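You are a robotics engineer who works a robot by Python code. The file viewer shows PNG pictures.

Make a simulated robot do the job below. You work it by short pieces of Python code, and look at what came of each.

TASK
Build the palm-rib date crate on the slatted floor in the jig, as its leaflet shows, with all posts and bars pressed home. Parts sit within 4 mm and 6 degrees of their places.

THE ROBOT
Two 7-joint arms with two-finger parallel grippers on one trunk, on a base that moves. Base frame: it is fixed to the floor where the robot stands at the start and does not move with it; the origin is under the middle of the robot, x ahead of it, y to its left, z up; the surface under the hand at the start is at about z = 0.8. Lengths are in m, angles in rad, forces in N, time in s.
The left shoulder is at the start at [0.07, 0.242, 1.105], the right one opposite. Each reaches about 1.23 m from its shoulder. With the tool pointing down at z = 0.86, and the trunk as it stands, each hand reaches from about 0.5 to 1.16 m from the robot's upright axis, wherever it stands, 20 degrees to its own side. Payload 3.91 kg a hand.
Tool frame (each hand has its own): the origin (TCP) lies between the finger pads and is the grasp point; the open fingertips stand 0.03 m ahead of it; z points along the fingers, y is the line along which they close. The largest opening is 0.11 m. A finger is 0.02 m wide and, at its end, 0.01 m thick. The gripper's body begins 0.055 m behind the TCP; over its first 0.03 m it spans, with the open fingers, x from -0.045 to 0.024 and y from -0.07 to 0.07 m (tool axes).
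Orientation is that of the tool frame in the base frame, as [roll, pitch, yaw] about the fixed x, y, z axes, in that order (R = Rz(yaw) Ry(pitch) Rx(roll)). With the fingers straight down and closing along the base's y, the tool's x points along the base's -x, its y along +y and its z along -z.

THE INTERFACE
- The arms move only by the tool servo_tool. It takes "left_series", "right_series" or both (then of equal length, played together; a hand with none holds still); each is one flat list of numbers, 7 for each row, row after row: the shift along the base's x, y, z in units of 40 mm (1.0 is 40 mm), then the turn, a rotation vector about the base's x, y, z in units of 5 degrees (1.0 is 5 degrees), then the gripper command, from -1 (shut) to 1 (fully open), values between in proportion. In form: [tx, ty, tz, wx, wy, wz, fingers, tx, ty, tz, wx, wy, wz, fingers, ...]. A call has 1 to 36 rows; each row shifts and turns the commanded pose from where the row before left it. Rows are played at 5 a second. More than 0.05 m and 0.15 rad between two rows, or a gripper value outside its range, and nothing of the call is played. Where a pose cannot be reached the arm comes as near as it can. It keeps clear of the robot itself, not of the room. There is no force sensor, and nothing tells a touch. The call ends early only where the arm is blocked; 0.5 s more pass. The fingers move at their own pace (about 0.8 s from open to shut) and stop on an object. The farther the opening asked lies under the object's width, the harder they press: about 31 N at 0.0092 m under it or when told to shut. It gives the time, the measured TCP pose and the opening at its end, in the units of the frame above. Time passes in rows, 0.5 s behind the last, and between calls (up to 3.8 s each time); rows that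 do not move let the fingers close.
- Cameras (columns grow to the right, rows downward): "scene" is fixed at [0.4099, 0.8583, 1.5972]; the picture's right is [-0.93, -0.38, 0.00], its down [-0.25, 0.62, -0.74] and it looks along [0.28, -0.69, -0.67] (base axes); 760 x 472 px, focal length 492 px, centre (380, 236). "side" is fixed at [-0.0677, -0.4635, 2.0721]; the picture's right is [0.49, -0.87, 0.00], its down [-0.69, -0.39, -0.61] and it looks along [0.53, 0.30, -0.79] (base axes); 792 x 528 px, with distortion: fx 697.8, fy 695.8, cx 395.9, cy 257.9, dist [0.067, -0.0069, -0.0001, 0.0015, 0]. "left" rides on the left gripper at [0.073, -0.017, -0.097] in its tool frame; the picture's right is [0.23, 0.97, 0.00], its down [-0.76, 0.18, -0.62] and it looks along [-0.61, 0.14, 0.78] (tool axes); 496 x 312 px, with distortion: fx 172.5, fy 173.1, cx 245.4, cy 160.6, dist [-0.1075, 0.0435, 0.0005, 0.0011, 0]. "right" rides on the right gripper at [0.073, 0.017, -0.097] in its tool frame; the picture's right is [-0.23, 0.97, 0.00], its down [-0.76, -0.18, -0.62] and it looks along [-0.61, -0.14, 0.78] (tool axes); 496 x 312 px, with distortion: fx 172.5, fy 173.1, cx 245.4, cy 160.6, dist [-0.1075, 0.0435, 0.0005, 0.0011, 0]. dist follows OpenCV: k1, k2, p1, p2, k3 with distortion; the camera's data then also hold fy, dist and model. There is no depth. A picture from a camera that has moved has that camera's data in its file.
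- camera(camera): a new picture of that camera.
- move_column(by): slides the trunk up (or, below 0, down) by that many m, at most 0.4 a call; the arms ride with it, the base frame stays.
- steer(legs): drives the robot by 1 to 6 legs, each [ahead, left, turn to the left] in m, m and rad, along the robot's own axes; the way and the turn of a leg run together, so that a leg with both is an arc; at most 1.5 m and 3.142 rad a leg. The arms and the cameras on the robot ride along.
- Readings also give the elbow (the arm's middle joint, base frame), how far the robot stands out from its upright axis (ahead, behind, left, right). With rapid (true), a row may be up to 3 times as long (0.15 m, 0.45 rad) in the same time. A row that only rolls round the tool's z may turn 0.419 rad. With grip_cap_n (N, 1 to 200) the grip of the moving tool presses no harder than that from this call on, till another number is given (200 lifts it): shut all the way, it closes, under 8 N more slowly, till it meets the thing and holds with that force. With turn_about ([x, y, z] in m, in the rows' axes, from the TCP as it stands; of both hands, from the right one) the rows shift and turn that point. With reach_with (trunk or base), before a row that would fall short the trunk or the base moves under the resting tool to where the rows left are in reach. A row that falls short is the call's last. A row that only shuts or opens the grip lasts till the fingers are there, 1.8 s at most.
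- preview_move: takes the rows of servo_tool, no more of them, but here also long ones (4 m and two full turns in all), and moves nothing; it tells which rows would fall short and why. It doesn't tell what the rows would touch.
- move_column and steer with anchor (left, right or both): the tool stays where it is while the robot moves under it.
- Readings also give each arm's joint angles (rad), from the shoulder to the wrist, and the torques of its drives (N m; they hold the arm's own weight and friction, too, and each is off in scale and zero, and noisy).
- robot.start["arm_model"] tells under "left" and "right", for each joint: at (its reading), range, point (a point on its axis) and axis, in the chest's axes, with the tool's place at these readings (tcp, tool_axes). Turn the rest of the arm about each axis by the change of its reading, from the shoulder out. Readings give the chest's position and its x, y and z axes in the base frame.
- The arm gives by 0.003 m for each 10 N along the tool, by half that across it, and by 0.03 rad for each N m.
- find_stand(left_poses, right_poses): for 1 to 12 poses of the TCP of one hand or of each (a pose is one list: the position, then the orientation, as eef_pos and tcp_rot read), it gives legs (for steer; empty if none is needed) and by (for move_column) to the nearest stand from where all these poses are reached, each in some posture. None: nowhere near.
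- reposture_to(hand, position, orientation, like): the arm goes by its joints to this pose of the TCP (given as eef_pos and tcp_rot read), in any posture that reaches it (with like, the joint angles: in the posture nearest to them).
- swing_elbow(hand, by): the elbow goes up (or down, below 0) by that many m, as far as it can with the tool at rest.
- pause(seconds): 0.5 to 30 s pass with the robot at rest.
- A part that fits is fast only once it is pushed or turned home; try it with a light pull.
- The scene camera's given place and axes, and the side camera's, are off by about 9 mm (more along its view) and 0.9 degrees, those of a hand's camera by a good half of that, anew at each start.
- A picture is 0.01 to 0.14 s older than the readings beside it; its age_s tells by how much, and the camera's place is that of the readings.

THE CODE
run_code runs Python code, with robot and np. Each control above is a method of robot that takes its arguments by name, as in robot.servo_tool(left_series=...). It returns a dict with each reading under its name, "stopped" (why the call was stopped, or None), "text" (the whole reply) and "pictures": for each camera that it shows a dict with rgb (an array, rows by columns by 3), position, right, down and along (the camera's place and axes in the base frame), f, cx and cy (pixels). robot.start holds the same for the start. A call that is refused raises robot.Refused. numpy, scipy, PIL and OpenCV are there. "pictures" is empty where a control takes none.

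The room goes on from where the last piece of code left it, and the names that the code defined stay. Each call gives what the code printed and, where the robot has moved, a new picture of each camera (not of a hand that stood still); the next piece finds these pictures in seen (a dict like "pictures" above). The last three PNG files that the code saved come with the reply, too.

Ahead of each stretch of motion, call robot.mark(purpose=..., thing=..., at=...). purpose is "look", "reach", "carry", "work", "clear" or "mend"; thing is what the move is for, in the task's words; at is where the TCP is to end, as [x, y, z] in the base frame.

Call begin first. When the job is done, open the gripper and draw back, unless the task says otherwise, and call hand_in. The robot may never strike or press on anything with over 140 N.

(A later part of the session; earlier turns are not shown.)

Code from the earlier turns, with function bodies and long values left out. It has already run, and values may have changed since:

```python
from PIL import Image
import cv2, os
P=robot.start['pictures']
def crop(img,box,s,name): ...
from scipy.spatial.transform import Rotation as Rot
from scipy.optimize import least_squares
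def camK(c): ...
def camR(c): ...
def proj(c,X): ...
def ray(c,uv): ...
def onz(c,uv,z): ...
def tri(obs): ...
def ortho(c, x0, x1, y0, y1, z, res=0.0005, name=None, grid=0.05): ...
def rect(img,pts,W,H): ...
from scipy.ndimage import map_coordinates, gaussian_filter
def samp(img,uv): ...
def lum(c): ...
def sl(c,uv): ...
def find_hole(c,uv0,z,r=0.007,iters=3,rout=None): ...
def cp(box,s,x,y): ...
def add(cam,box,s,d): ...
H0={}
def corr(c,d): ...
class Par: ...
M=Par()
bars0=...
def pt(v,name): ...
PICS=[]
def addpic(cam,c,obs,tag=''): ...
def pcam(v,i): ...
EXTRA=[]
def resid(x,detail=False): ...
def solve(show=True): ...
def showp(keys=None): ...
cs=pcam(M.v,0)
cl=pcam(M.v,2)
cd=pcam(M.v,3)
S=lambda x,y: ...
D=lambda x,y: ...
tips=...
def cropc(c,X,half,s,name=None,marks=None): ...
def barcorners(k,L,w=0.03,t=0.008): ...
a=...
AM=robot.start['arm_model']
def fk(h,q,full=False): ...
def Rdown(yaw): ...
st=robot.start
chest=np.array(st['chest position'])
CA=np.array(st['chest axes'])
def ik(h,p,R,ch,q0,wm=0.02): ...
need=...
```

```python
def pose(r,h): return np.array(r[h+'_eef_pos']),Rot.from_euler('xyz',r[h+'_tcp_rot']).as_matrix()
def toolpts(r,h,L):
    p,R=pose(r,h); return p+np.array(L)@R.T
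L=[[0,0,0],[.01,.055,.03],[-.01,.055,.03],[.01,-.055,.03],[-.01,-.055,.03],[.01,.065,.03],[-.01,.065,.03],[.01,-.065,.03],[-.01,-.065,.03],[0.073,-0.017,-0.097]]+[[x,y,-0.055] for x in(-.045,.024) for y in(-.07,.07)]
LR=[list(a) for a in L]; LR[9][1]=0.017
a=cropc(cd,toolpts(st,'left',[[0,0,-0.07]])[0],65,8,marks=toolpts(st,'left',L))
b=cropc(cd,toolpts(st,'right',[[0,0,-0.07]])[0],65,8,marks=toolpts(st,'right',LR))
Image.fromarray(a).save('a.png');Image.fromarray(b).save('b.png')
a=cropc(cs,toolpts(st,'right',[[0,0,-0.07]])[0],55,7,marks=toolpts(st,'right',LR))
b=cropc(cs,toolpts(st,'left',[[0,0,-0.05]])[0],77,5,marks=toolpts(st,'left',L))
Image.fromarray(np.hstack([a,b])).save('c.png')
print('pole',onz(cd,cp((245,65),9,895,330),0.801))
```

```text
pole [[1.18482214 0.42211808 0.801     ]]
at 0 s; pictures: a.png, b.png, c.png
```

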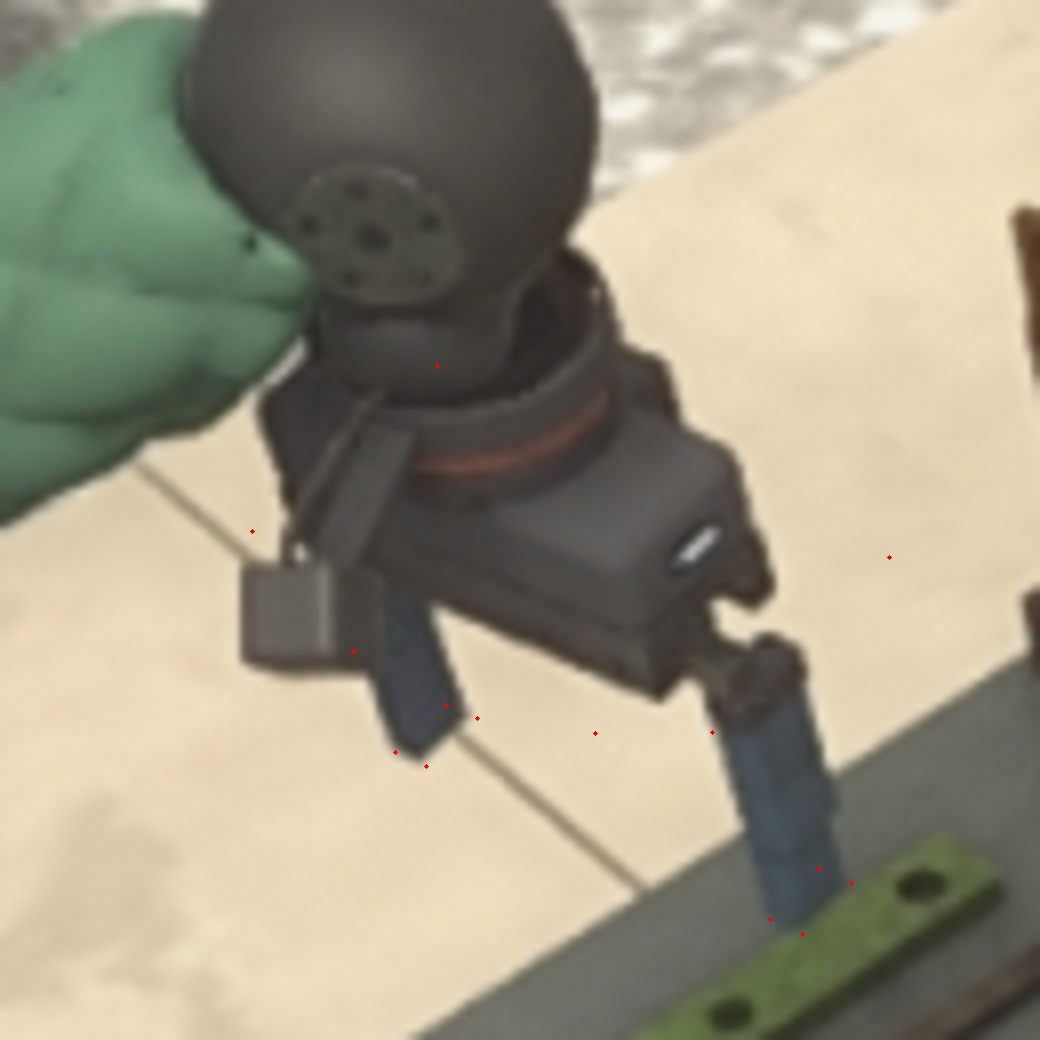

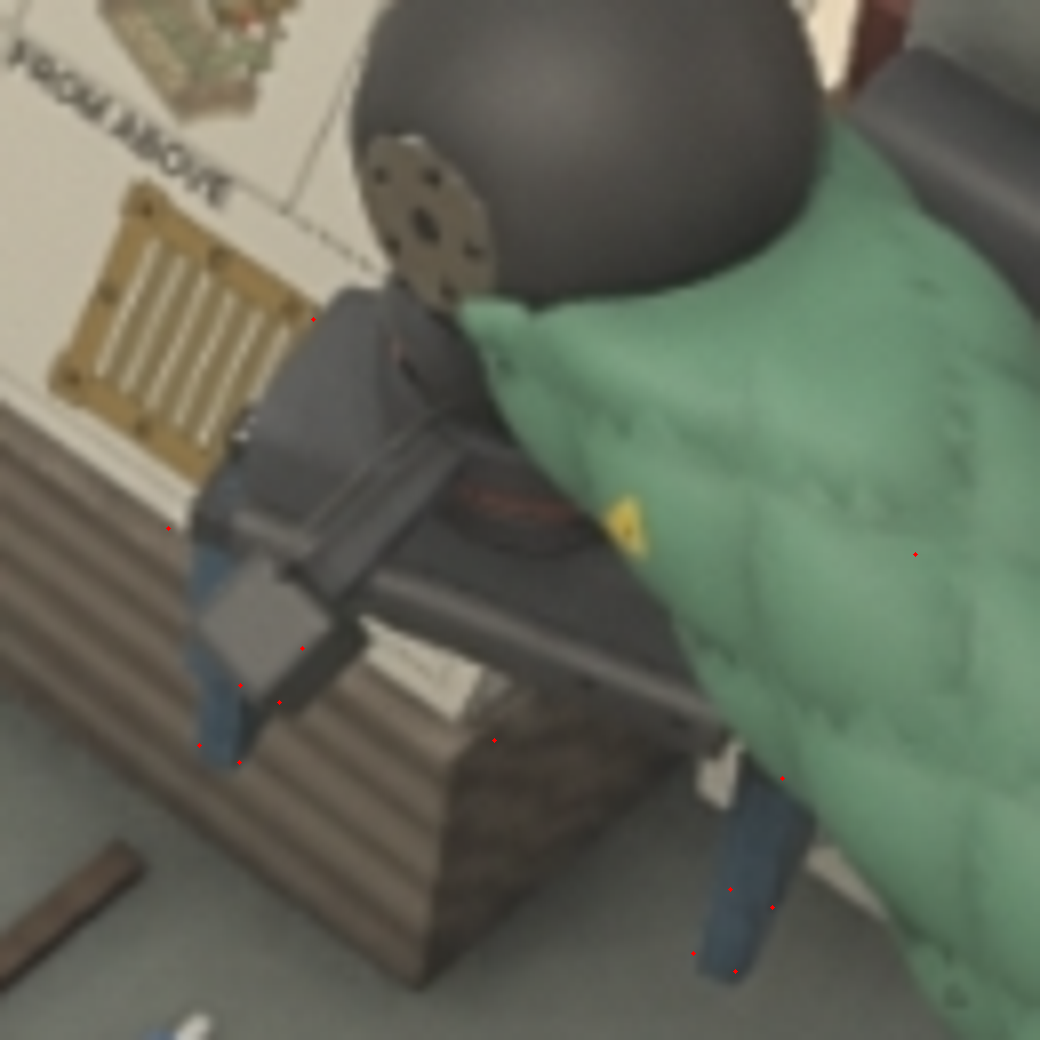

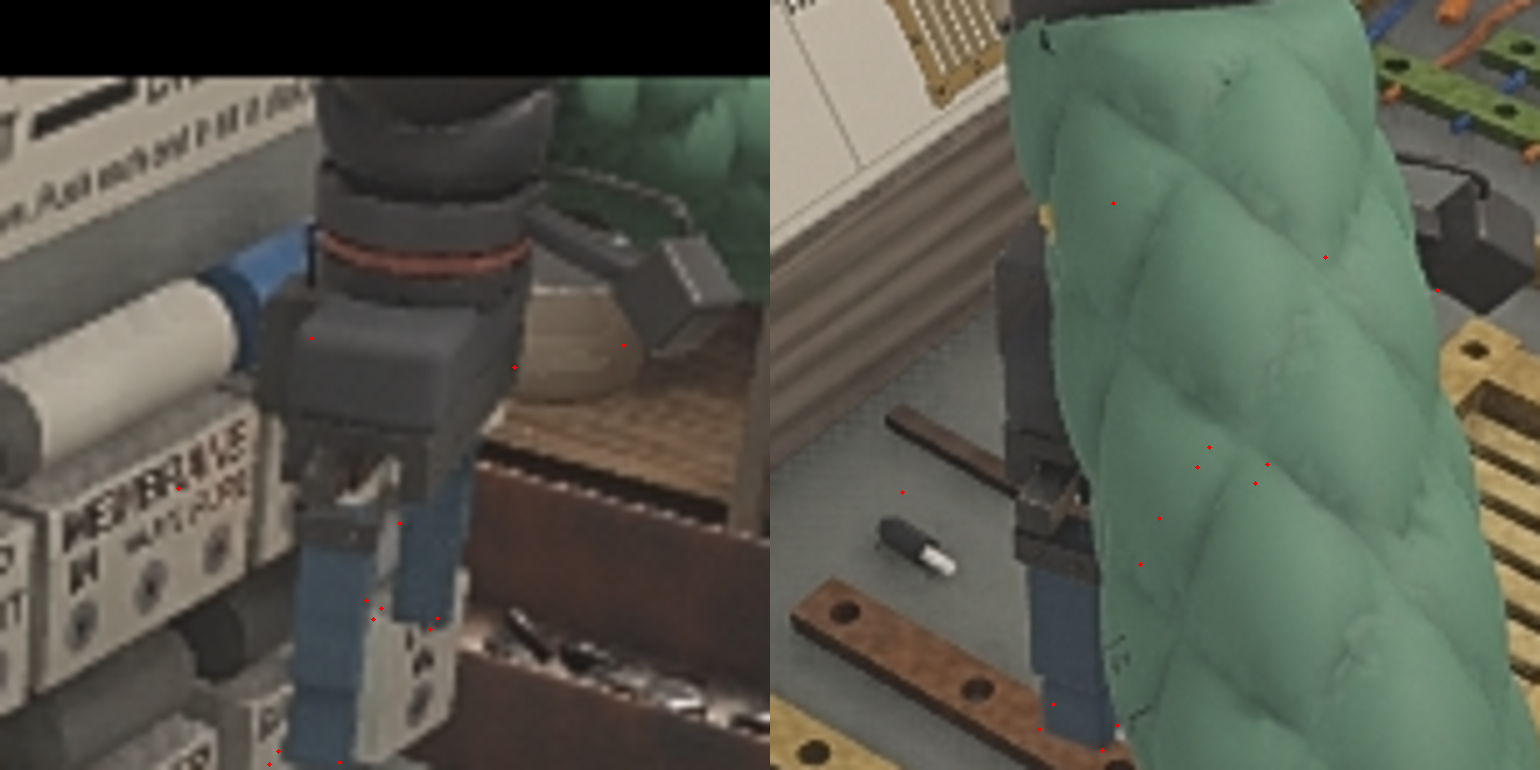

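```python
def rpy(R): return Rot.from_matrix(R).as_euler('xyz').tolist()
LP=[list(p)+rpy(Rdown(y)) for n,p,y in need['left']]
RP=[list(p)+rpy(Rdown(y)) for n,p,y in [('',(0.415,-0.202,0.83),-104),('',(0.548,-0.014,0.86),-15),('',(0.478,-0.396,0.83),-15),('',(0.505,0.112,0.92),-105),('',(0.505,0.112,1.05),-105),('',(0.65,0.072,1.05),-105),('',(0.778,-0.415,0.83),-105)]]
r=robot.find_stand(left_poses=LP,right_poses=RP); print(r['text'] if r else r)
r=robot.camera(camera='left'); print(r['text']); 
c=r['pictures']['left']; print({a:(b if a!='rgb' else b.shape) for a,b in c.items()})
print(np.abs(c['rgb'].astype(float)-P['left']['rgb']).mean())
print(open('now.json').read()[:1500])
```

```text
legs: [[0.075, 0.15, 0.0], [0.0, 0.0, -0.262]]
by: 0.1
taken
{'position': array([0.543 , 0.3532, 1.1823]), 'right': array([-2.293e-01,  9.733e-01,  3.000e-04]), 'down': array([0.7621, 0.1794, 0.6221]), 'along': array([ 0.6055,  0.1429, -0.7829]), 'f': 172.5, 'cx': 245.4, 'cy': 160.6, 'fy': 173.1, 'dist': array([-0.1075,  0.0435,  0.0005,  0.0011,  0.    ]), 'model': 'radial', 'age_s': 0.119, 'rgb': (312, 496, 3)}
5.8284825613454645
{"scene": "pics/001_scene", "right": "pics/001_right", "left": "pics/001_left", "side": "pics/001_side"}
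at 0 s; pictures: scene, side
```

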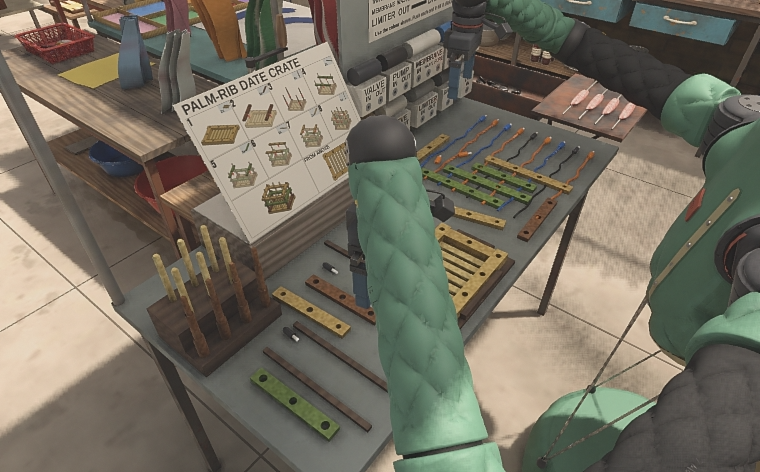

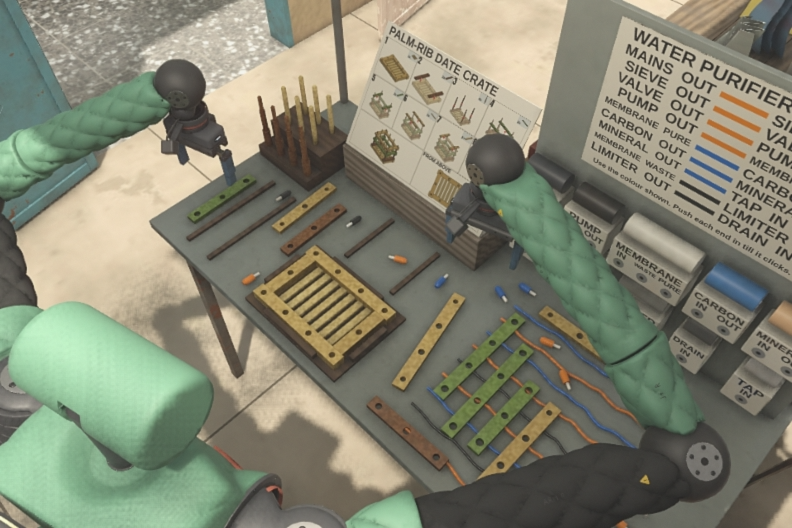

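```python
for (n,_,_),p in zip(need['left'],LP):
    r=robot.find_stand(left_poses=[p]); print('L',n,r['text'].replace('\n',' '))
for p in RP:
    r=robot.find_stand(right_poses=[p]); print('R',np.round(p[:3],3),r['text'].replace('\n',' '))
def rowsfor(p0,R0,p1,R1,g):
    return list((np.array(p1)-p0)/0.04)+list(Rot.from_matrix(R1@R0.T).as_rotvec(degrees=True)/5)+[g]
p,R=pose(st,'right')
r=robot.preview_move(right_series=rowsfor(p,R,(0.415,-0.202,0.9),Rdown(-104),0)+[0,0,-0.07/0.04,0,0,0,0]); print(r['text'])
```

```text
L BS1 legs: [] by: 0.0
L GS1 legs: [] by: 0.0
L Ls legs: [] by: 0.0
L Ls hi legs: [] by: 0.0
L R3 legs: [[0.15, 0.0, 0.0]] by: 0.0
L R3hi legs: [[0.15, 0.0, 0.0]] by: 0.0
L F0n legs: [] by: 0.0
L F0n hi legs: [] by: 0.0
L F1n hi legs: [] by: 0.0
L F2n hi legs: [] by: 0.0
L F3m hi legs: [] by: 0.0
L F0m hi legs: [] by: 0.0
R [ 0.415 -0.202  0.83 ] legs: [[-0.075, 0.0, 0.0]] by: 0.0
R [ 0.548 -0.014  0.86 ] legs: [] by: 0.0
R [ 0.478 -0.396  0.83 ] legs: [] by: 0.0
R [0.505 0.112 0.92 ] legs: [] by: 0.0
R [0.505 0.112 1.05 ] legs: [] by: 0.0
R [0.65  0.072 1.05 ] legs: [] by: 0.0
R [ 0.778 -0.415  0.83 ] legs: [] by: 0.0
right hand would fall short: row 1, 2 (row 1: joint 4 at its end (1 is at the shoulder); short by 0.068 m and 0.349 rad; the last pose is in reach with the trunk moved by 0.15 m; with reach_with the robot looks for a place from which the rows are in reach)
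at 0 s; pictures: scene, side
```

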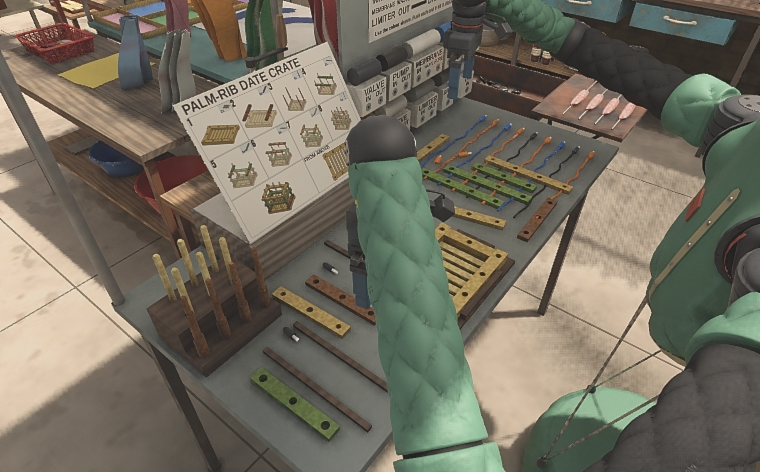

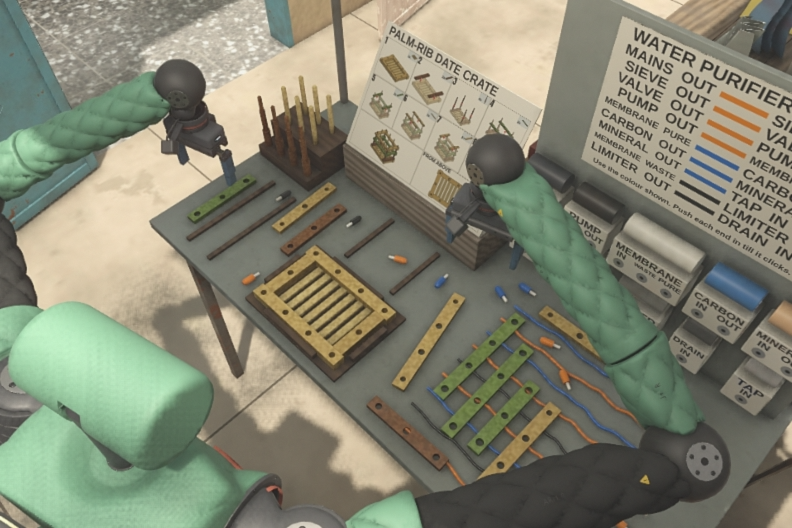

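```python
p,R=pose(st,'left')
for tgt in [(1.017,0.426,1.1),(1.06,0.426,1.1),(1.10,0.426,1.1)]:
    r=robot.preview_move(left_series=rowsfor(p,R,tgt,Rdown(-15),0)+[0,0,-0.14/0.04,0,0,0,0]); print(tgt,r['text'])
```

```text
(1.017, 0.426, 1.1) every row is in reach
(1.06, 0.426, 1.1) every row is in reach
(1.1, 0.426, 1.1) left hand would fall short: row 1, 2 (row 1: the arm is stretched; short by 0.018 m and 0.017 rad; no clear posture reaches the last pose from here; it does with the base 0.1 m ahead and 0.0 to the left; it does with the tool turned by [0.262, -0.454, 0.0] rad about the base axes; with reach_with the robot looks for a place from which the rows are in reach)
at 0 s; pictures: scene, side
```

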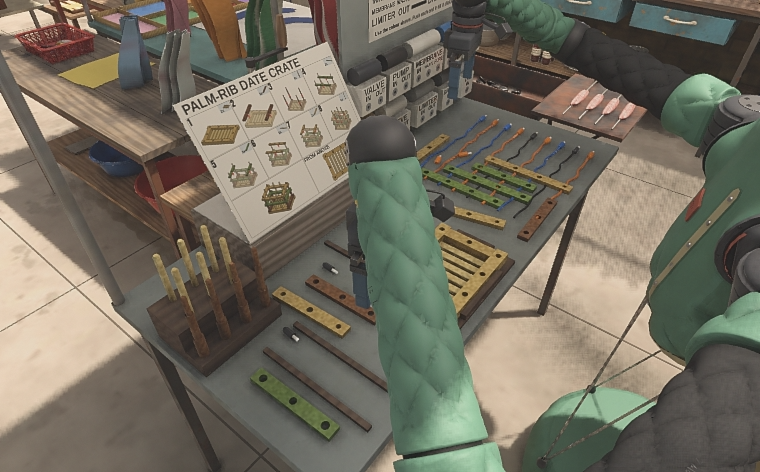

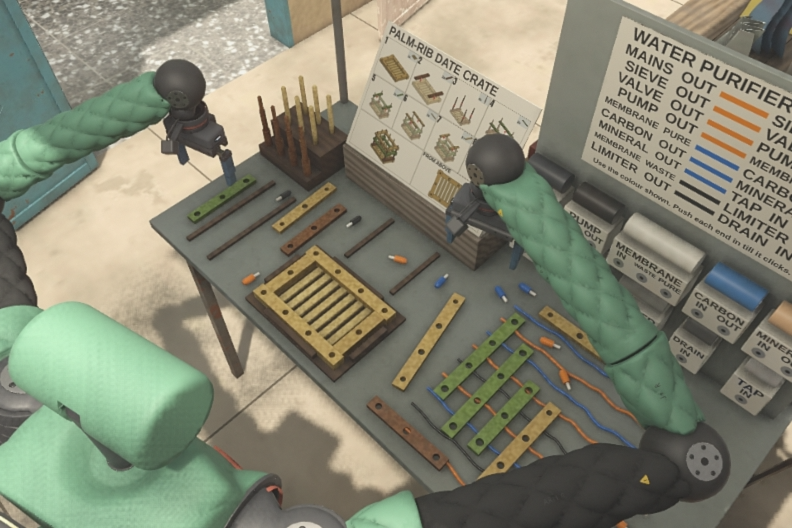

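```python
robot.mark(purpose="reach",thing="brown end bars of the crate",at=[float(a) for a in st['left_eef_pos']])
r=robot.move_column(by=0.28,anchor='both'); print(r['text']); last=r
```

```text
time: 4.8
left_eef_pos: [0.6155, 0.3708, 1.0848]
left_tcp_rot: [3.142, -0.002, 3.141]
left_opening: 0.11
left_joint angles: [0.953, 1.203, -1.072, 2.154, 1.344, -1.611, 0.892]
left_joint torques: [30.86, 18.5, 17.81, 9.67, 0.33, -0.42, 0.42]
left_elbow: [0.2636, 0.7364, 1.2667]
right_eef_pos: [0.6633, -0.2157, 1.1349]
right_tcp_rot: [-3.138, -0.003, 3.141]
right_opening: 0.1101
right_joint angles: [1.211, 0.915, -1.244, 2.093, -1.749, 1.707, -2.011]
right_joint torques: [37.23, 9.97, 23.28, -2.92, 0.12, -0.11, 0.19]
right_elbow: [0.4065, -0.6522, 1.2685]
trunk travel left (down, up): [-0.83, 0.11]
robot x, y, heading: [0.0041, 0.0028, 0.003]
stands out: [0.721, 0.27, 0.828, 0.736]
chest position: [0.0116, 0.0018, 1.383]
chest axes: [[1.0, 0.0, -0.0081], [0.0, 1.0, -0.001], [0.0081, 0.001, 1.0]]
at 5 s; pictures: scene, side
```

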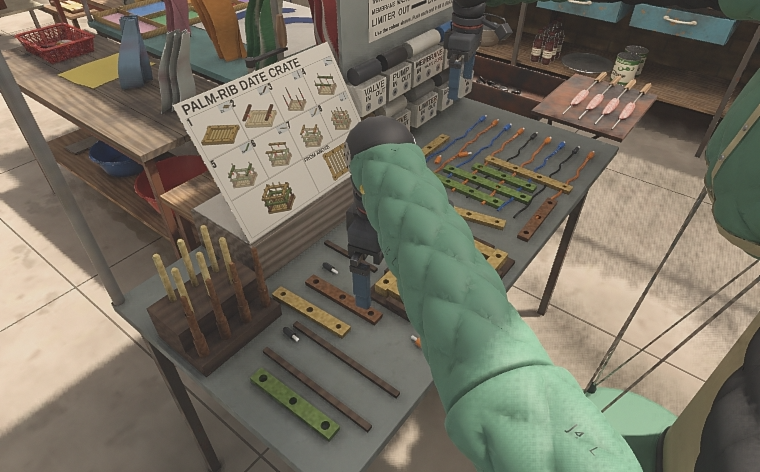

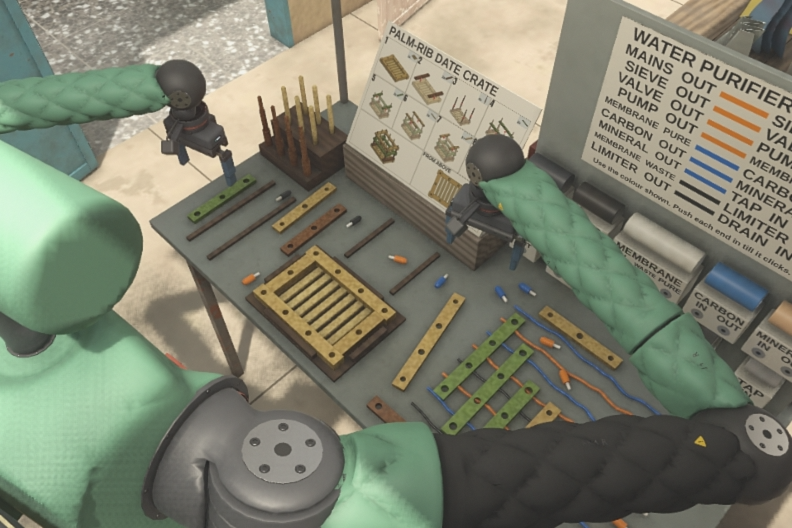

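```python
from scipy.spatial.transform import Slerp
CMD={h:dict(p=pose(last,h)[0],R=pose(last,h)[1],g=1.0) for h in('left','right')}
def gv(o): return float(np.clip(2*o/0.11-1,-1,1))
def plan(h,wps,v=0.04,w=0.13,blend=0.04,ramp=2.5,g=None,gfrom=0.0):
    """wps: list of (p,R[,v]); returns list of (p,R,g)"""
    ps=[CMD[h]['p']]+[np.array(a[0],float) for a in wps]; Rs=[CMD[h]['R']]
    for a in wps: Rs.append(Rs[-1] if a[1] is None else a[1])
    vs=[(a[2] if len(a)>2 else v) for a in wps]
    n=len(wps); sl_=Slerp(np.arange(n+1),Rot.from_matrix(np.array(Rs)))
    u=np.linspace(0,n,n*200+1)
    Pd=np.stack([np.interp(u,np.arange(n+1),np.array(ps)[:,k]) for k in range(3)],1)
    for i in range(1,n):
        l0=np.linalg.norm(ps[i]-ps[i-1]); l1=np.linalg.norm(ps[i+1]-ps[i])
        if min(l0,l1)<1e-4: continue
        b=min(blend,0.45*l0,0.45*l1); u0=i-b/l0; u1=i+b/l1
        A=ps[i]+(ps[i-1]-ps[i])*b/l0; B=ps[i]+(ps[i+1]-ps[i])*b/l1
        m=(u>=u0)&(u<=u1); t=np.interp(u[m],[u0,i,u1],[0,.5,1])[:,None]
        Pd[m]=(1-t)**2*A+2*t*(1-t)*ps[i]+t*t*B
    Rd=sl_(u); dth=(Rd[1:]*Rd[:-1].inv()).magnitude(); dp=np.linalg.norm(np.diff(Pd,axis=0),axis=1)
    vv=np.array(vs)[np.minimum((u[:-1]+1e-9).astype(int),n-1)]
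    s=np.r_[0,np.cumsum(np.maximum(dp/vv,dth/w)+1e-9)]
    T=s[-1]; N=int(np.ceil(T+min(ramp,T)))
    N=max(N,1)
    k=np.arange(N)+0.5; prof=np.minimum(1,np.minimum(k,N-k)/max(min(ramp,T),0.5)); cs_=np.cumsum(prof)/prof.sum()*T
    ui=np.clip(np.interp(cs_,s,u),0,n); Pi=np.stack([np.interp(ui,u,Pd[:,k]) for k in range(3)],1); Ri=sl_(ui).as_matrix()
    g0=CMD[h]['g']
    return [(Pi[i],Ri[i],(g0 if g is None or (i+1)/N<gfrom else g)) for i in range(N)]
def torows(h,tr):
    p,R=CMD[h]['p'],CMD[h]['R']; o=[]
    for q,S,g in tr:
        o+=rowsfor(p,R,q,S,g); p,R=q,S
    return [float(a) for a in o]
LOG=[]
def run(h,tr,preview=False,**kw):
    global last
    if preview:
        t=robot.preview_move(**{h+'_series':torows(h,tr[:36])})['text']; print(len(tr),'rows:',t); return 'every row' in t
    while tr:
        part,tr=tr[:36],tr[36:]
        r=robot.servo_tool(**{h+'_series':torows(h,part)},**kw); last=r
        CMD[h].update(p=part[-1][0].copy(),R=part[-1][1].copy(),g=part[-1][2])
        p,R=pose(r,h); LOG.append((h,r['time'],CMD[h]['p'].copy(),p,r[h+'_joint angles'],r[h+'_joint torques']))
        print('%s t=%.1f pos'%(h,r['time']),np.round(p,4),'err mm',np.round((p-CMD[h]['p'])*1000,1),'mrad',np.round(Rot.from_matrix(R@CMD[h]['R'].T).as_rotvec()*1000,1),'open',r[h+'_opening'],'stopped',r['stopped'])
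        if r['stopped']: print(r['text']); raise RuntimeError('stopped')
    return r
def mark(p,t,at): robot.mark(purpose=p,thing=t,at=[float(a) for a in at])
def yawof(k,near):
    a=np.degrees(M.v[k][3]); return a+180*np.round((near-a)/180)
b=M.v['BS2']
tr=plan('right',[((b[0]+0.01,b[1],0.93),Rdown(yawof('BS2',-104))),((b[0],b[1],0.88),None)],g=gv(0.048))
run('right',tr,preview=True)
```

```text
18 rows: every row is in reach
at 5 s; pictures: scene, side
```

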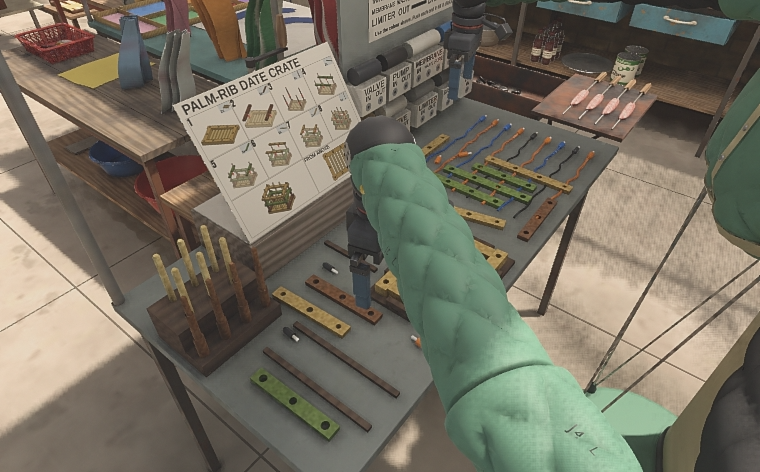

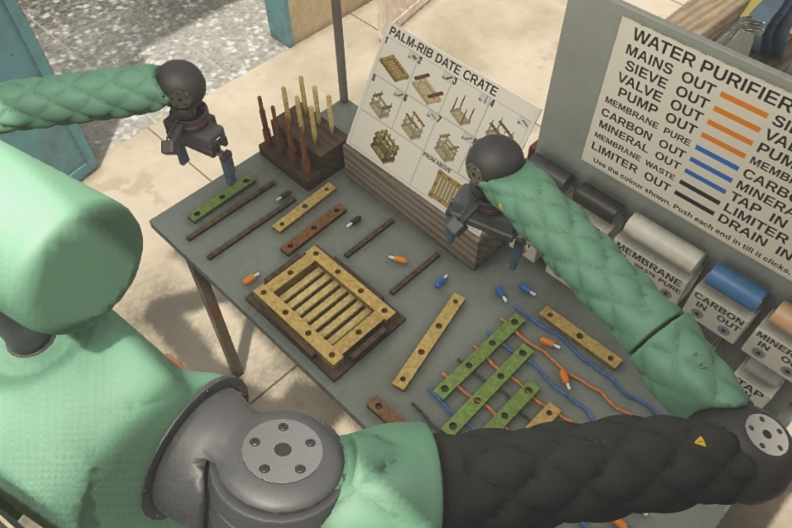

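```python
mark("reach","brown end bar (right)",(b[0],b[1],0.832))
r=run('right',tr); print(r['text'])
```

```text
right t=9.4 pos [ 0.4136 -0.2042  0.8819] err mm [-1.7 -2.4  1.9] mrad [-8.4 -0.6  4.5] open 0.0478 stopped None
time: 9.4
left_eef_pos: [0.6154, 0.3707, 1.0853]
left_tcp_rot: [3.142, -0.002, 3.141]
left_opening: 0.11
left_joint angles: [0.951, 1.199, -1.073, 2.149, 1.342, -1.609, 0.89]
left_joint torques: [29.82, 18.05, 17.82, 8.83, 0.25, -0.24, 0.56]
left_elbow: [0.2678, 0.7332, 1.2669]
right_eef_pos: [0.4136, -0.2042, 0.8819]
right_tcp_rot: [3.139, 0.008, 1.332]
right_opening: 0.0478
right_joint angles: [0.625, 1.004, -1.344, 2.375, -2.339, 1.518, 0.002]
right_joint torques: [19.22, 21.4, 17.75, 5.86, -0.25, -0.42, -0.01]
right_elbow: [0.267, -0.6792, 1.1301]
right joints allow a turn about the tool's z of: [3.665, -3.491]
trunk travel left (down, up): [-0.83, 0.11]
robot x, y, heading: [0.0041, 0.0028, 0.003]
stands out: [0.673, 0.27, 0.828, 0.763]
chest position: [0.0084, 0.0011, 1.3839]
chest axes: [[1.0, 0.0, -0.0065], [0.0, 1.0, -0.0009], [0.0065, 0.0009, 1.0]]
at 9 s; pictures: scene, right, side
```

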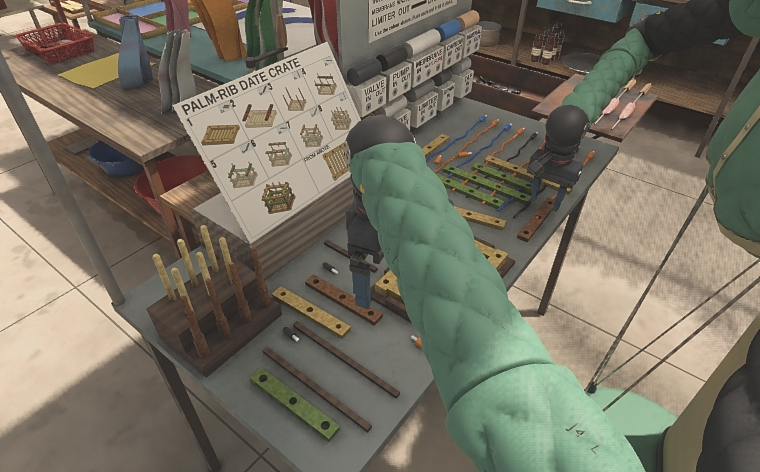

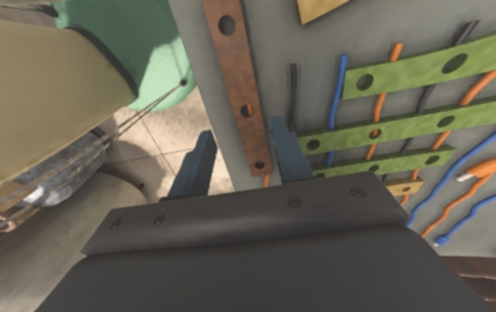

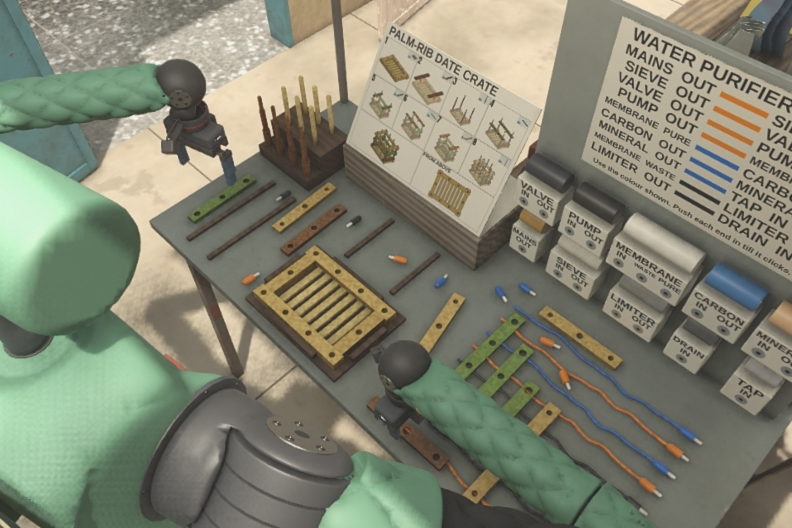

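```python
print(r['pictures'].keys())
for c in (r['pictures']['right'],seen['right'],robot.camera(camera='right')['pictures']['right']):
    print(c['position'],c['right'],c['along'],c['age_s'])
rr=robot.camera(camera='right'); print(rr.keys())
def mount(rd,h,c):
    p,R=pose(rd,h); return R.T@(c['position']-p), camR(c)@R
for h in('left','right'): print(h,mount(st,h,P[h]))
print(mount(r,'right',r['pictures']['right']))
crop(seen['right']['rgb'],(130,0,496,230),4,'a.png')
crop(seen['side']['rgb'],(400,90,540,230),8,'b.png')
```

```text
dict_keys([])
Traceback (most recent call last):
  File "code16", line 3, in <module>
    for c in (r['pictures']['right'],seen['right'],robot.camera(camera='right')['pictures']['right']):
              ~~~~~~~~~~~~~^^^^^^^^^
KeyError: 'right'
at 9 s; pictures: none, as the robot has not moved
```

```python
rr=robot.camera(camera='right'); print(rr.keys())
for c in (seen['right'],rr['pictures']['right']):
    print(c['position'],c['right'],c['along'],c['age_s'])
def mount(rd,h,c):
    p,R=pose(rd,h); return R.T@(c['position']-p), camR(c)@R
for h in('left','right'): print(h,mount(st,h,P[h]))
print(mount(r,'right',seen['right']))
crop(seen['right']['rgb'],(130,0,496,230),4,'a.png')
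crop(seen['side']['rgb'],(400,90,540,230),8,'b.png')
```

```text
dict_keys(['stopped', 'text', 'taken', 'pictures'])
[ 0.4476 -0.1362  0.9793] [ 0.8928 -0.4505  0.0024] [-0.2815 -0.562  -0.7778] 0.137
[ 0.4476 -0.1362  0.9793] [ 0.8928 -0.4505  0.0024] [-0.2815 -0.562  -0.7778] 0.137
left (array([ 0.07178284, -0.01778847, -0.09668508]), array([[ 0.22990992,  0.97321039,  0.0017211 ],
       [-0.76074348,  0.18081942, -0.6233568 ],
       [-0.60696852,  0.1420066 ,  0.78193564]]))
right (array([ 0.07410037,  0.01670226, -0.09670486]), array([[-0.22803596,  0.97365214, -0.00105236],
       [-0.76025958, -0.178733  , -0.62454774],
       [-0.60828034, -0.14161927,  0.78098592]]))
(array([ 0.07333096,  0.01720493, -0.0979455 ]), array([[-0.22657402,  0.97399206,  0.00192039],
       [-0.76220384, -0.17607876, -0.62292983],
       [-0.60639057, -0.14260345,  0.78227536]]))
at 9 s; pictures: a.png, b.png
```

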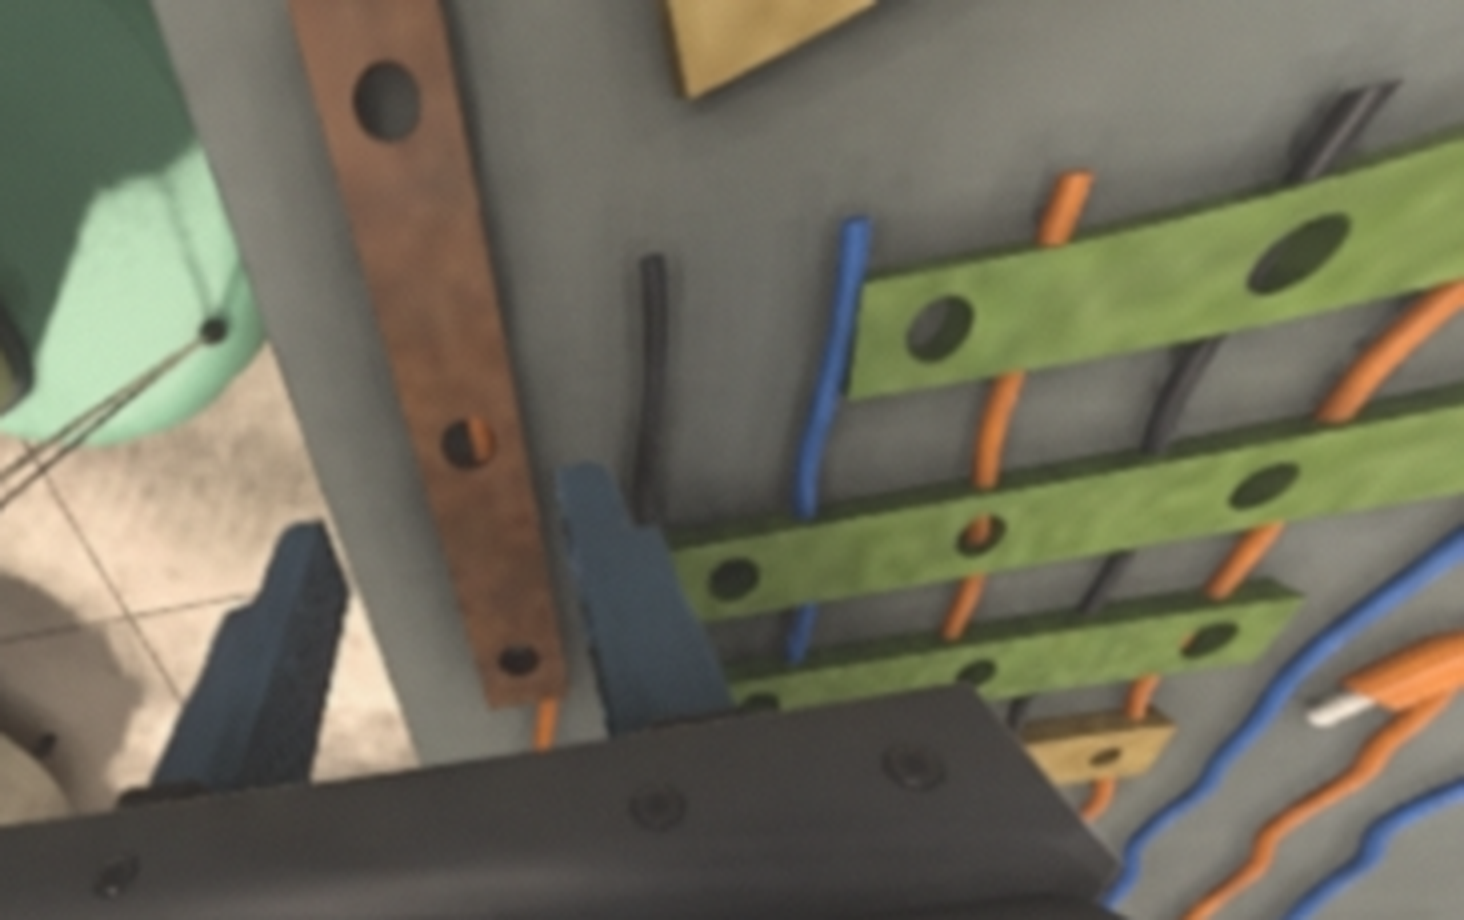

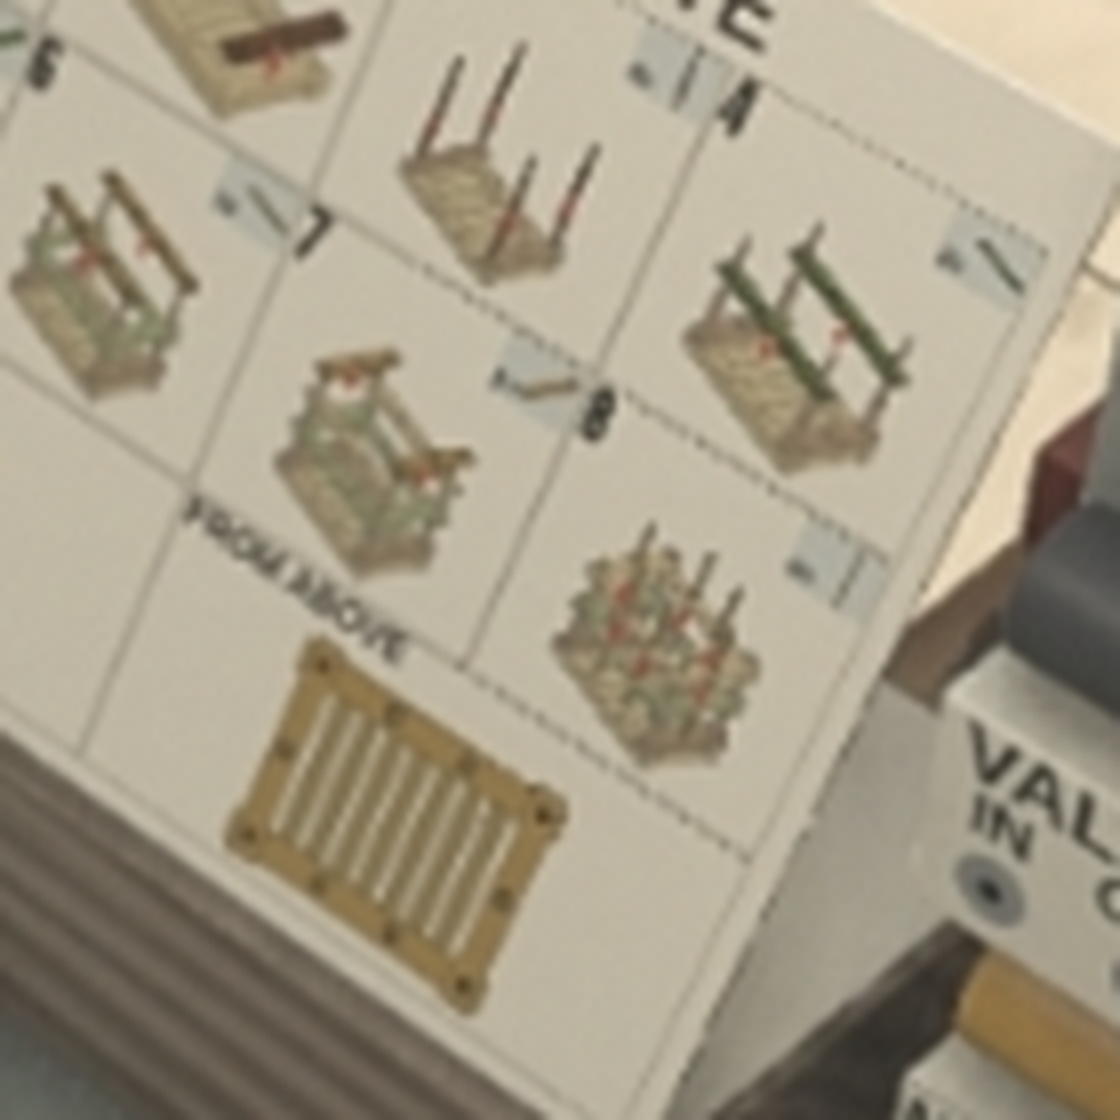

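```python
from scipy.ndimage import spline_filter
def srgb(c,uv):
    if '_c' not in c: c['_c']=[spline_filter(c['rgb'][...,k].astype(float)/255,3) for k in range(3)]
    return np.stack([map_coordinates(c['_c'][k],[uv[...,1],uv[...,0]],order=3,mode='nearest',prefilter=False) for k in range(3)],-1)
def find_hole2(c,X,r,ex=np.array([1.,0,0]),ey=np.array([0,1.,0]),search=0.0,iters=4,minfrac=0.6):
    X=np.array(X,float); NA=48
    ang=np.linspace(0,2*np.pi,NA,endpoint=False); dirs=np.outer(np.cos(ang),ex)+np.outer(np.sin(ang),ey)
    H,W=c['rgb'].shape[:2]
    if (X-c['position'])@c['along']<0.03: return None
    Y=camR(c)@(X-c['position'])
    if np.hypot(Y[0],Y[1])/Y[2]>1.9: return None
    u0=proj(c,X)[0]
    if not(2<u0[0]<W-3 and 2<u0[1]<H-3): return None
    if search>0:
        best=None; g=np.arange(-search,search+1e-9,0.0005)
        off=np.array([a*ex+b*ey for a in g for b in g])
        pi=(X+off[:,None]+dirs[::2]*(r-0.0016)); po=(X+off[:,None]+dirs[::2]*(r+0.0018))
        vi=srgb(c,proj(c,pi.reshape(-1,3))).reshape(len(off),-1,3); vo=srgb(c,proj(c,po.reshape(-1,3))).reshape(len(off),-1,3)
        m=np.median(vo,1,keepdims=True)
        sc=np.minimum(np.linalg.norm(vi-m,axis=2),0.3).mean(1)-1.5*np.linalg.norm(vo-m,axis=2).mean(1)
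        X=X+off[np.argmax(sc)]
    rf=r
    for it in range(iters):
        # pixels per metre normal to the rim
        a=proj(c,X+dirs*rf); t=np.roll(a,-1,0)-np.roll(a,1,0); nrm=np.stack([t[:,1],-t[:,0]],1); nrm/=np.linalg.norm(nrm,axis=1,keepdims=True)
        ppm=np.abs(((proj(c,X+dirs*(rf+1e-4))-a)*nrm).sum(1))/1e-4
        wd=np.clip(1.8/ppm,0.0012,0.0042)
        s=np.linspace(-1,1,31); rs=rf+wd[:,None]*s
        uv=proj(c,(X+dirs[:,None]*rs[...,None]).reshape(-1,3)).reshape(NA,31,2)
        v=srgb(c,uv); co=v[:,-4:].mean(1); ci=v[:,:4].mean(1); mo=np.median(co,0)
        E=[];Wt=[];con=[]
        for i in range(NA):
            if uv[i,:,0].min()<0 or uv[i,:,0].max()>W-1 or uv[i,:,1].min()<0 or uv[i,:,1].max()>H-1: continue
            d=co[i]-ci[i]; n=np.linalg.norm(d)
            if n<0.06 or np.linalg.norm(co[i]-mo)>0.14+0.1*np.linalg.norm(mo): continue
            f=(v[i]-ci[i])@d/n**2
            idx=np.where((f[:-1]<.5)&(f[1:]>=.5))[0]
            if len(idx)==0: continue
            j=idx[-1]; rr=rs[i,j]+(.5-f[j])/(f[j+1]-f[j])*(rs[i,1]-rs[i,0])
            E.append([rr*np.cos(ang[i]),rr*np.sin(ang[i])]); Wt.append(ppm[i]); con.append(n)
        if len(E)<NA*minfrac: return None
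        E=np.array(E); Wt=np.array(Wt)
        so=least_squares(lambda p:np.r_[(np.linalg.norm(E-p[:2],axis=1)-p[2])*Wt,(p[2]-r)*1000*(0.1 if len(E)>40 else 1)],[0,0,rf],loss='soft_l1',f_scale=0.15,x_scale=0.001)
        X=X+so.x[0]*ex+so.x[1]*ey; rf=so.x[2]
        if not 0.6*r<rf<1.4*r: return None
    return dict(uv=proj(c,X)[0],X=X,r=rf,rms=np.sqrt(np.mean(so.fun[:-1]**2)),n=len(E),con=np.median(con))
def holed(name):
    if name[0]=='F': return 0.0125
    b,i=name.split('_'); i=int(i); end=i==0 or i==(3 if b[1]=='L' else 2)
    if not end: return 0.0135
    return {'B':0.013,'G':0.015,'Y':0.011}[b[0]]
FH=['F0n','F1n','F2n','F3n','F0f','F1f','F2f','F3f','F0m','F3m']
def barholes(b): return ['%s_%d'%(b,i) for i in range(4 if b[1]=='L' else 3)]
LYING=list(bars0)
def draw(c,marks,box=None,s=3,name='a.png',marks2=None):
    H,W=c['rgb'].shape[:2]; box=box or (0,0,W,H)
    im=np.array(Image.fromarray(c['rgb']).crop(box).resize((int((box[2]-box[0])*s),int((box[3]-box[1])*s)),Image.BICUBIC))
    for mk,col in((marks,(255,0,0)),(marks2,(0,255,255))):
        if mk is None: continue
        for m in mk:
            if np.all(np.abs(m)<3000): cv2.circle(im,(int(round(((m[0]-box[0]+.5)*s-.5)*16)),int(round(((m[1]-box[1]+.5)*s-.5)*16))),int(1.5*16),col,-1,cv2.LINE_AA,4)
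    if name: Image.fromarray(im).save(name)
    return im
def observe(cam,c,names=None,search=0.003,tag='',skip=(),name=None,add=True,verbose=False):
    cc=corr(c,M.v[cam]); obs={}
    names=names if names is not None else FH+sum([barholes(b) for b in LYING],[])
    for k in names:
        if k in skip: continue
        h=find_hole2(cc,pt(M.v,k),holed(k)/2,search=search)
        ok=h is not None and h['rms']<0.25 and h['n']>=40 and abs(h['r']*2-holed(k))<0.0013 and h['con']>0.1
        if verbose and h: print('  ',k,ok,np.round((h['X']-pt(M.v,k))*1000,1),'d %.1f rms %.2f n %d con %.2f'%(h['r']*2000,h['rms'],h['n'],h['con']))
        if ok: obs[k]=(*h['uv'],0.12 if h['rms']<0.12 else 0.2)
    if name: draw(c,[o[:2] for o in obs.values()],name=name,s=2.5 if cam in('left','right') else 1.8)
    if add: addpic(cam,c,obs,tag)
    return obs
c1=dict(seen['right'])
o=observe('right',c1,search=0.006,tag='hoverBS2',name='a.png',verbose=True)
solve(); showp(['left','right','F','dim','BS2','n1','n2','n4'])
```

```text
GL1_0 True [5.8 0.4 0. ] d 15.8 rms 0.09 n 48 con 0.39
   GL1_1 True [6.9 0.2 0. ] d 14.5 rms 0.10 n 48 con 0.43
   GL2_0 True [ 4.6 -0.4  0. ] d 15.7 rms 0.08 n 48 con 0.28
   GL2_1 True [ 5.8 -0.5  0. ] d 14.3 rms 0.10 n 48 con 0.39
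   GL2_2 True [ 7.2 -0.8  0. ] d 14.2 rms 0.07 n 48 con 0.45
   GS2_0 False [4.8 5.6 0. ] d 16.6 rms 0.44 n 41 con 0.13
   GS2_1 False [ 6.1 -1.2  0. ] d 13.6 rms 0.08 n 36 con 0.42
   GS2_2 True [ 7.3 -1.8  0. ] d 15.4 rms 0.21 n 48 con 0.43
   YL2_3 True [ 6.9 -3.   0. ] d 10.6 rms 0.06 n 48 con 0.48
   BS2_0 True [ 3.5 -0.7  0. ] d 13.2 rms 0.12 n 48 con 0.25
   BS2_1 False [2.6 0.8 0. ] d 12.8 rms 0.37 n 44 con 0.22
   BS2_2 True [3.8 1.7 0. ] d 14.0 rms 0.10 n 48 con 0.29
0 scene start 33 rms 0.07 []
1 right start 22 rms 0.06 []
2 left start 11 rms 0.10 []
3 side start 39 rms 0.06 []
4 right hoverBS2 9 rms 0.04 []
left [-5.9 -1.8  5.1  2.5 -2.5  3.9] +- [1.4 1.9 2.3 2.7 2.7 2.7]
right [ 3.2  2.4 -2.6 -2.5 -1.7 -4.5] +- [0.5 1.7 2.  1.8 2.1 2.4]
F [ 579.5   89.8  835.7 -265. ] +- [0.7 0.7 2.7 2.8]
dim [219.  149.3  36.8] +- [0.5 0.4 0.1]
BS2 [ 419.2 -201.9  813.7 1328.8] +- [0.6 0.6 2.7 3.2]
n1 [ 0.1  0.1 -0.1 -0.3  0.6 -0.7] +- [0.3 0.3 0.3 1.4 1.3 1.2]
n2 [-0.  -0.   0.   0.2 -0.2  0.3] +- [0.3 0.3 0.3 1.5 1.5 1.5]
n4 [-0.  -0.1  0.1  0.1 -0.8  0.3] +- [0.3 0.3 0.3 1.4 1.3 1.2]
at 9 s; pictures: a.png
```

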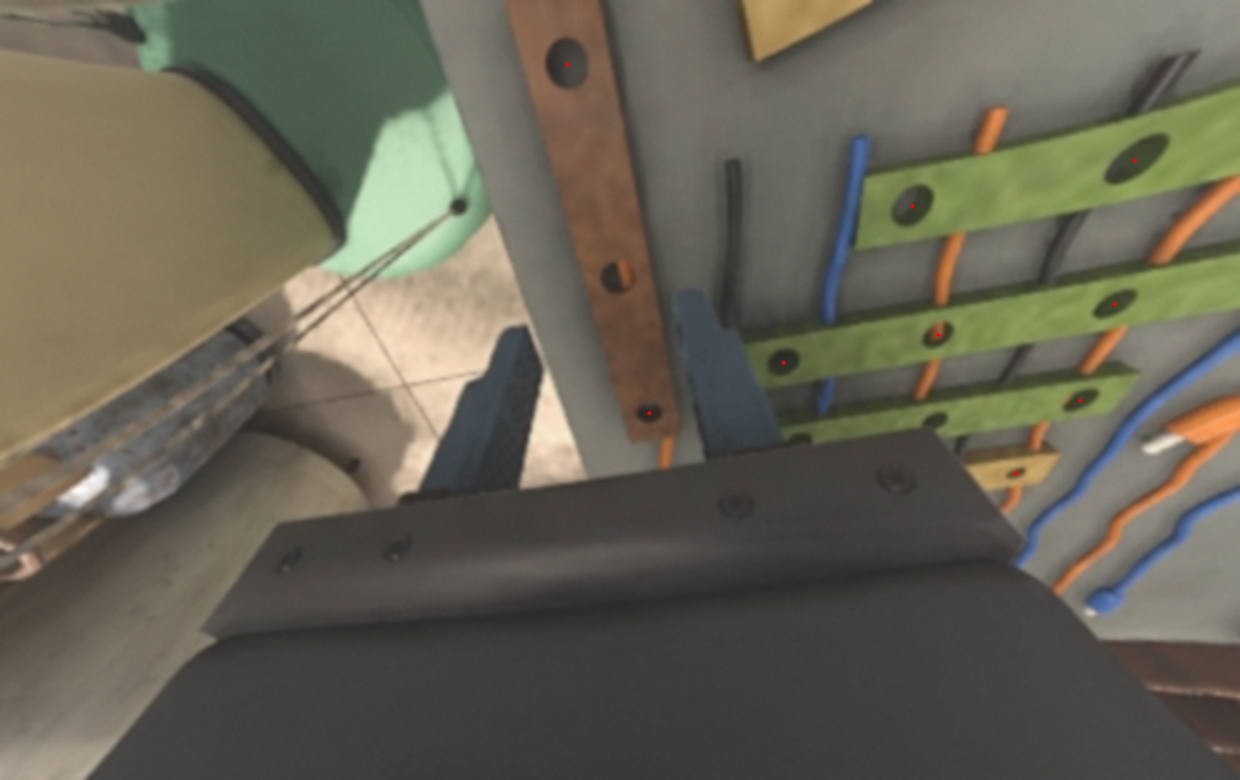

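```python
MNT={}
def setmnt():
    al=np.array([-0.6065,-0.1425,0.7822]); al/=np.linalg.norm(al)
    ri=np.cross([0,0,1.],al); ri/=np.linalg.norm(ri); ri*=np.sign(ri[1]); dn=np.cross(al,ri)
    MNT['right']=(np.array([0.073,0.0171,-0.097]),np.array([ri,dn,al]))
    al=al*[1,-1,1]; ri=np.cross([0,0,1.],al); ri/=np.linalg.norm(ri); ri*=np.sign(ri[1]); dn=np.cross(al,ri)
    MNT['left']=(np.array([0.073,-0.0171,-0.097]),np.array([ri,dn,al]))
setmnt(); print(MNT)
def tcp_from_cam(h,c):
    t,Rm=MNT[h]; R=camR(c).T@Rm; return np.array(c['position'])-R@t,R
def toolcam(h,c,v=None):
    o=dict(c); o['position']=MNT[h][0]; o['right'],o['down'],o['along']=MNT[h][1]
    return corr(o,(v or M.v)[h])
def fing(o): return np.array([[x,s*(o/2+t),0.03] for s in(-1,1) for x in(.01,-.01) for t in(0,.01)])
ims=[]
for h,c,o in(('right',P['right'],0.11),('right',c1,0.0478),('left',P['left'],0.11)):
    tc=toolcam(h,c); uv=proj(tc,fing(o)); row=[]
    for s in(0,4):
        m=uv[s:s+4].mean(0).astype(int)
        row.append(draw(c,uv,(m[0]-22,m[1]-16,m[0]+22,m[1]+28),11,None))
    ims.append(np.vstack(row))
Image.fromarray(np.hstack(ims)).save('a.png')
print(tcp_from_cam('right',c1),CMD['right'])
```

```text
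{'right': (array([ 0.073 ,  0.0171, -0.097 ]), array([[-0.2287262 ,  0.97349079, -0.        ],
       [-0.76147008, -0.17891094, -0.62302022],
       [-0.60650445, -0.14250104,  0.78220573]])), 'left': (array([ 0.073 , -0.0171, -0.097 ]), array([[ 0.2287262 ,  0.97349079, -0.        ],
       [-0.76147008,  0.17891094, -0.62302022],
       [-0.60650445,  0.14250104,  0.78220573]]))}
(array([ 0.41376619, -0.2038763 ,  0.88283445]), array([[ 2.34378275e-01,  9.72144923e-01, -1.03622998e-03],
       [ 9.72116887e-01, -2.34379424e-01, -7.41913466e-03],
       [-7.45534507e-03,  7.31547323e-04, -9.99971941e-01]])) {'p': array([ 0.41528931, -0.20184767,  0.88      ]), 'R': array([[ 0.24089844,  0.97055033,  0.        ],
       [ 0.97055033, -0.24089844,  0.        ],
       [ 0.        ,  0.        , -1.        ]]), 'g': -0.1272727272727272}
at 9 s; pictures: a.png
```

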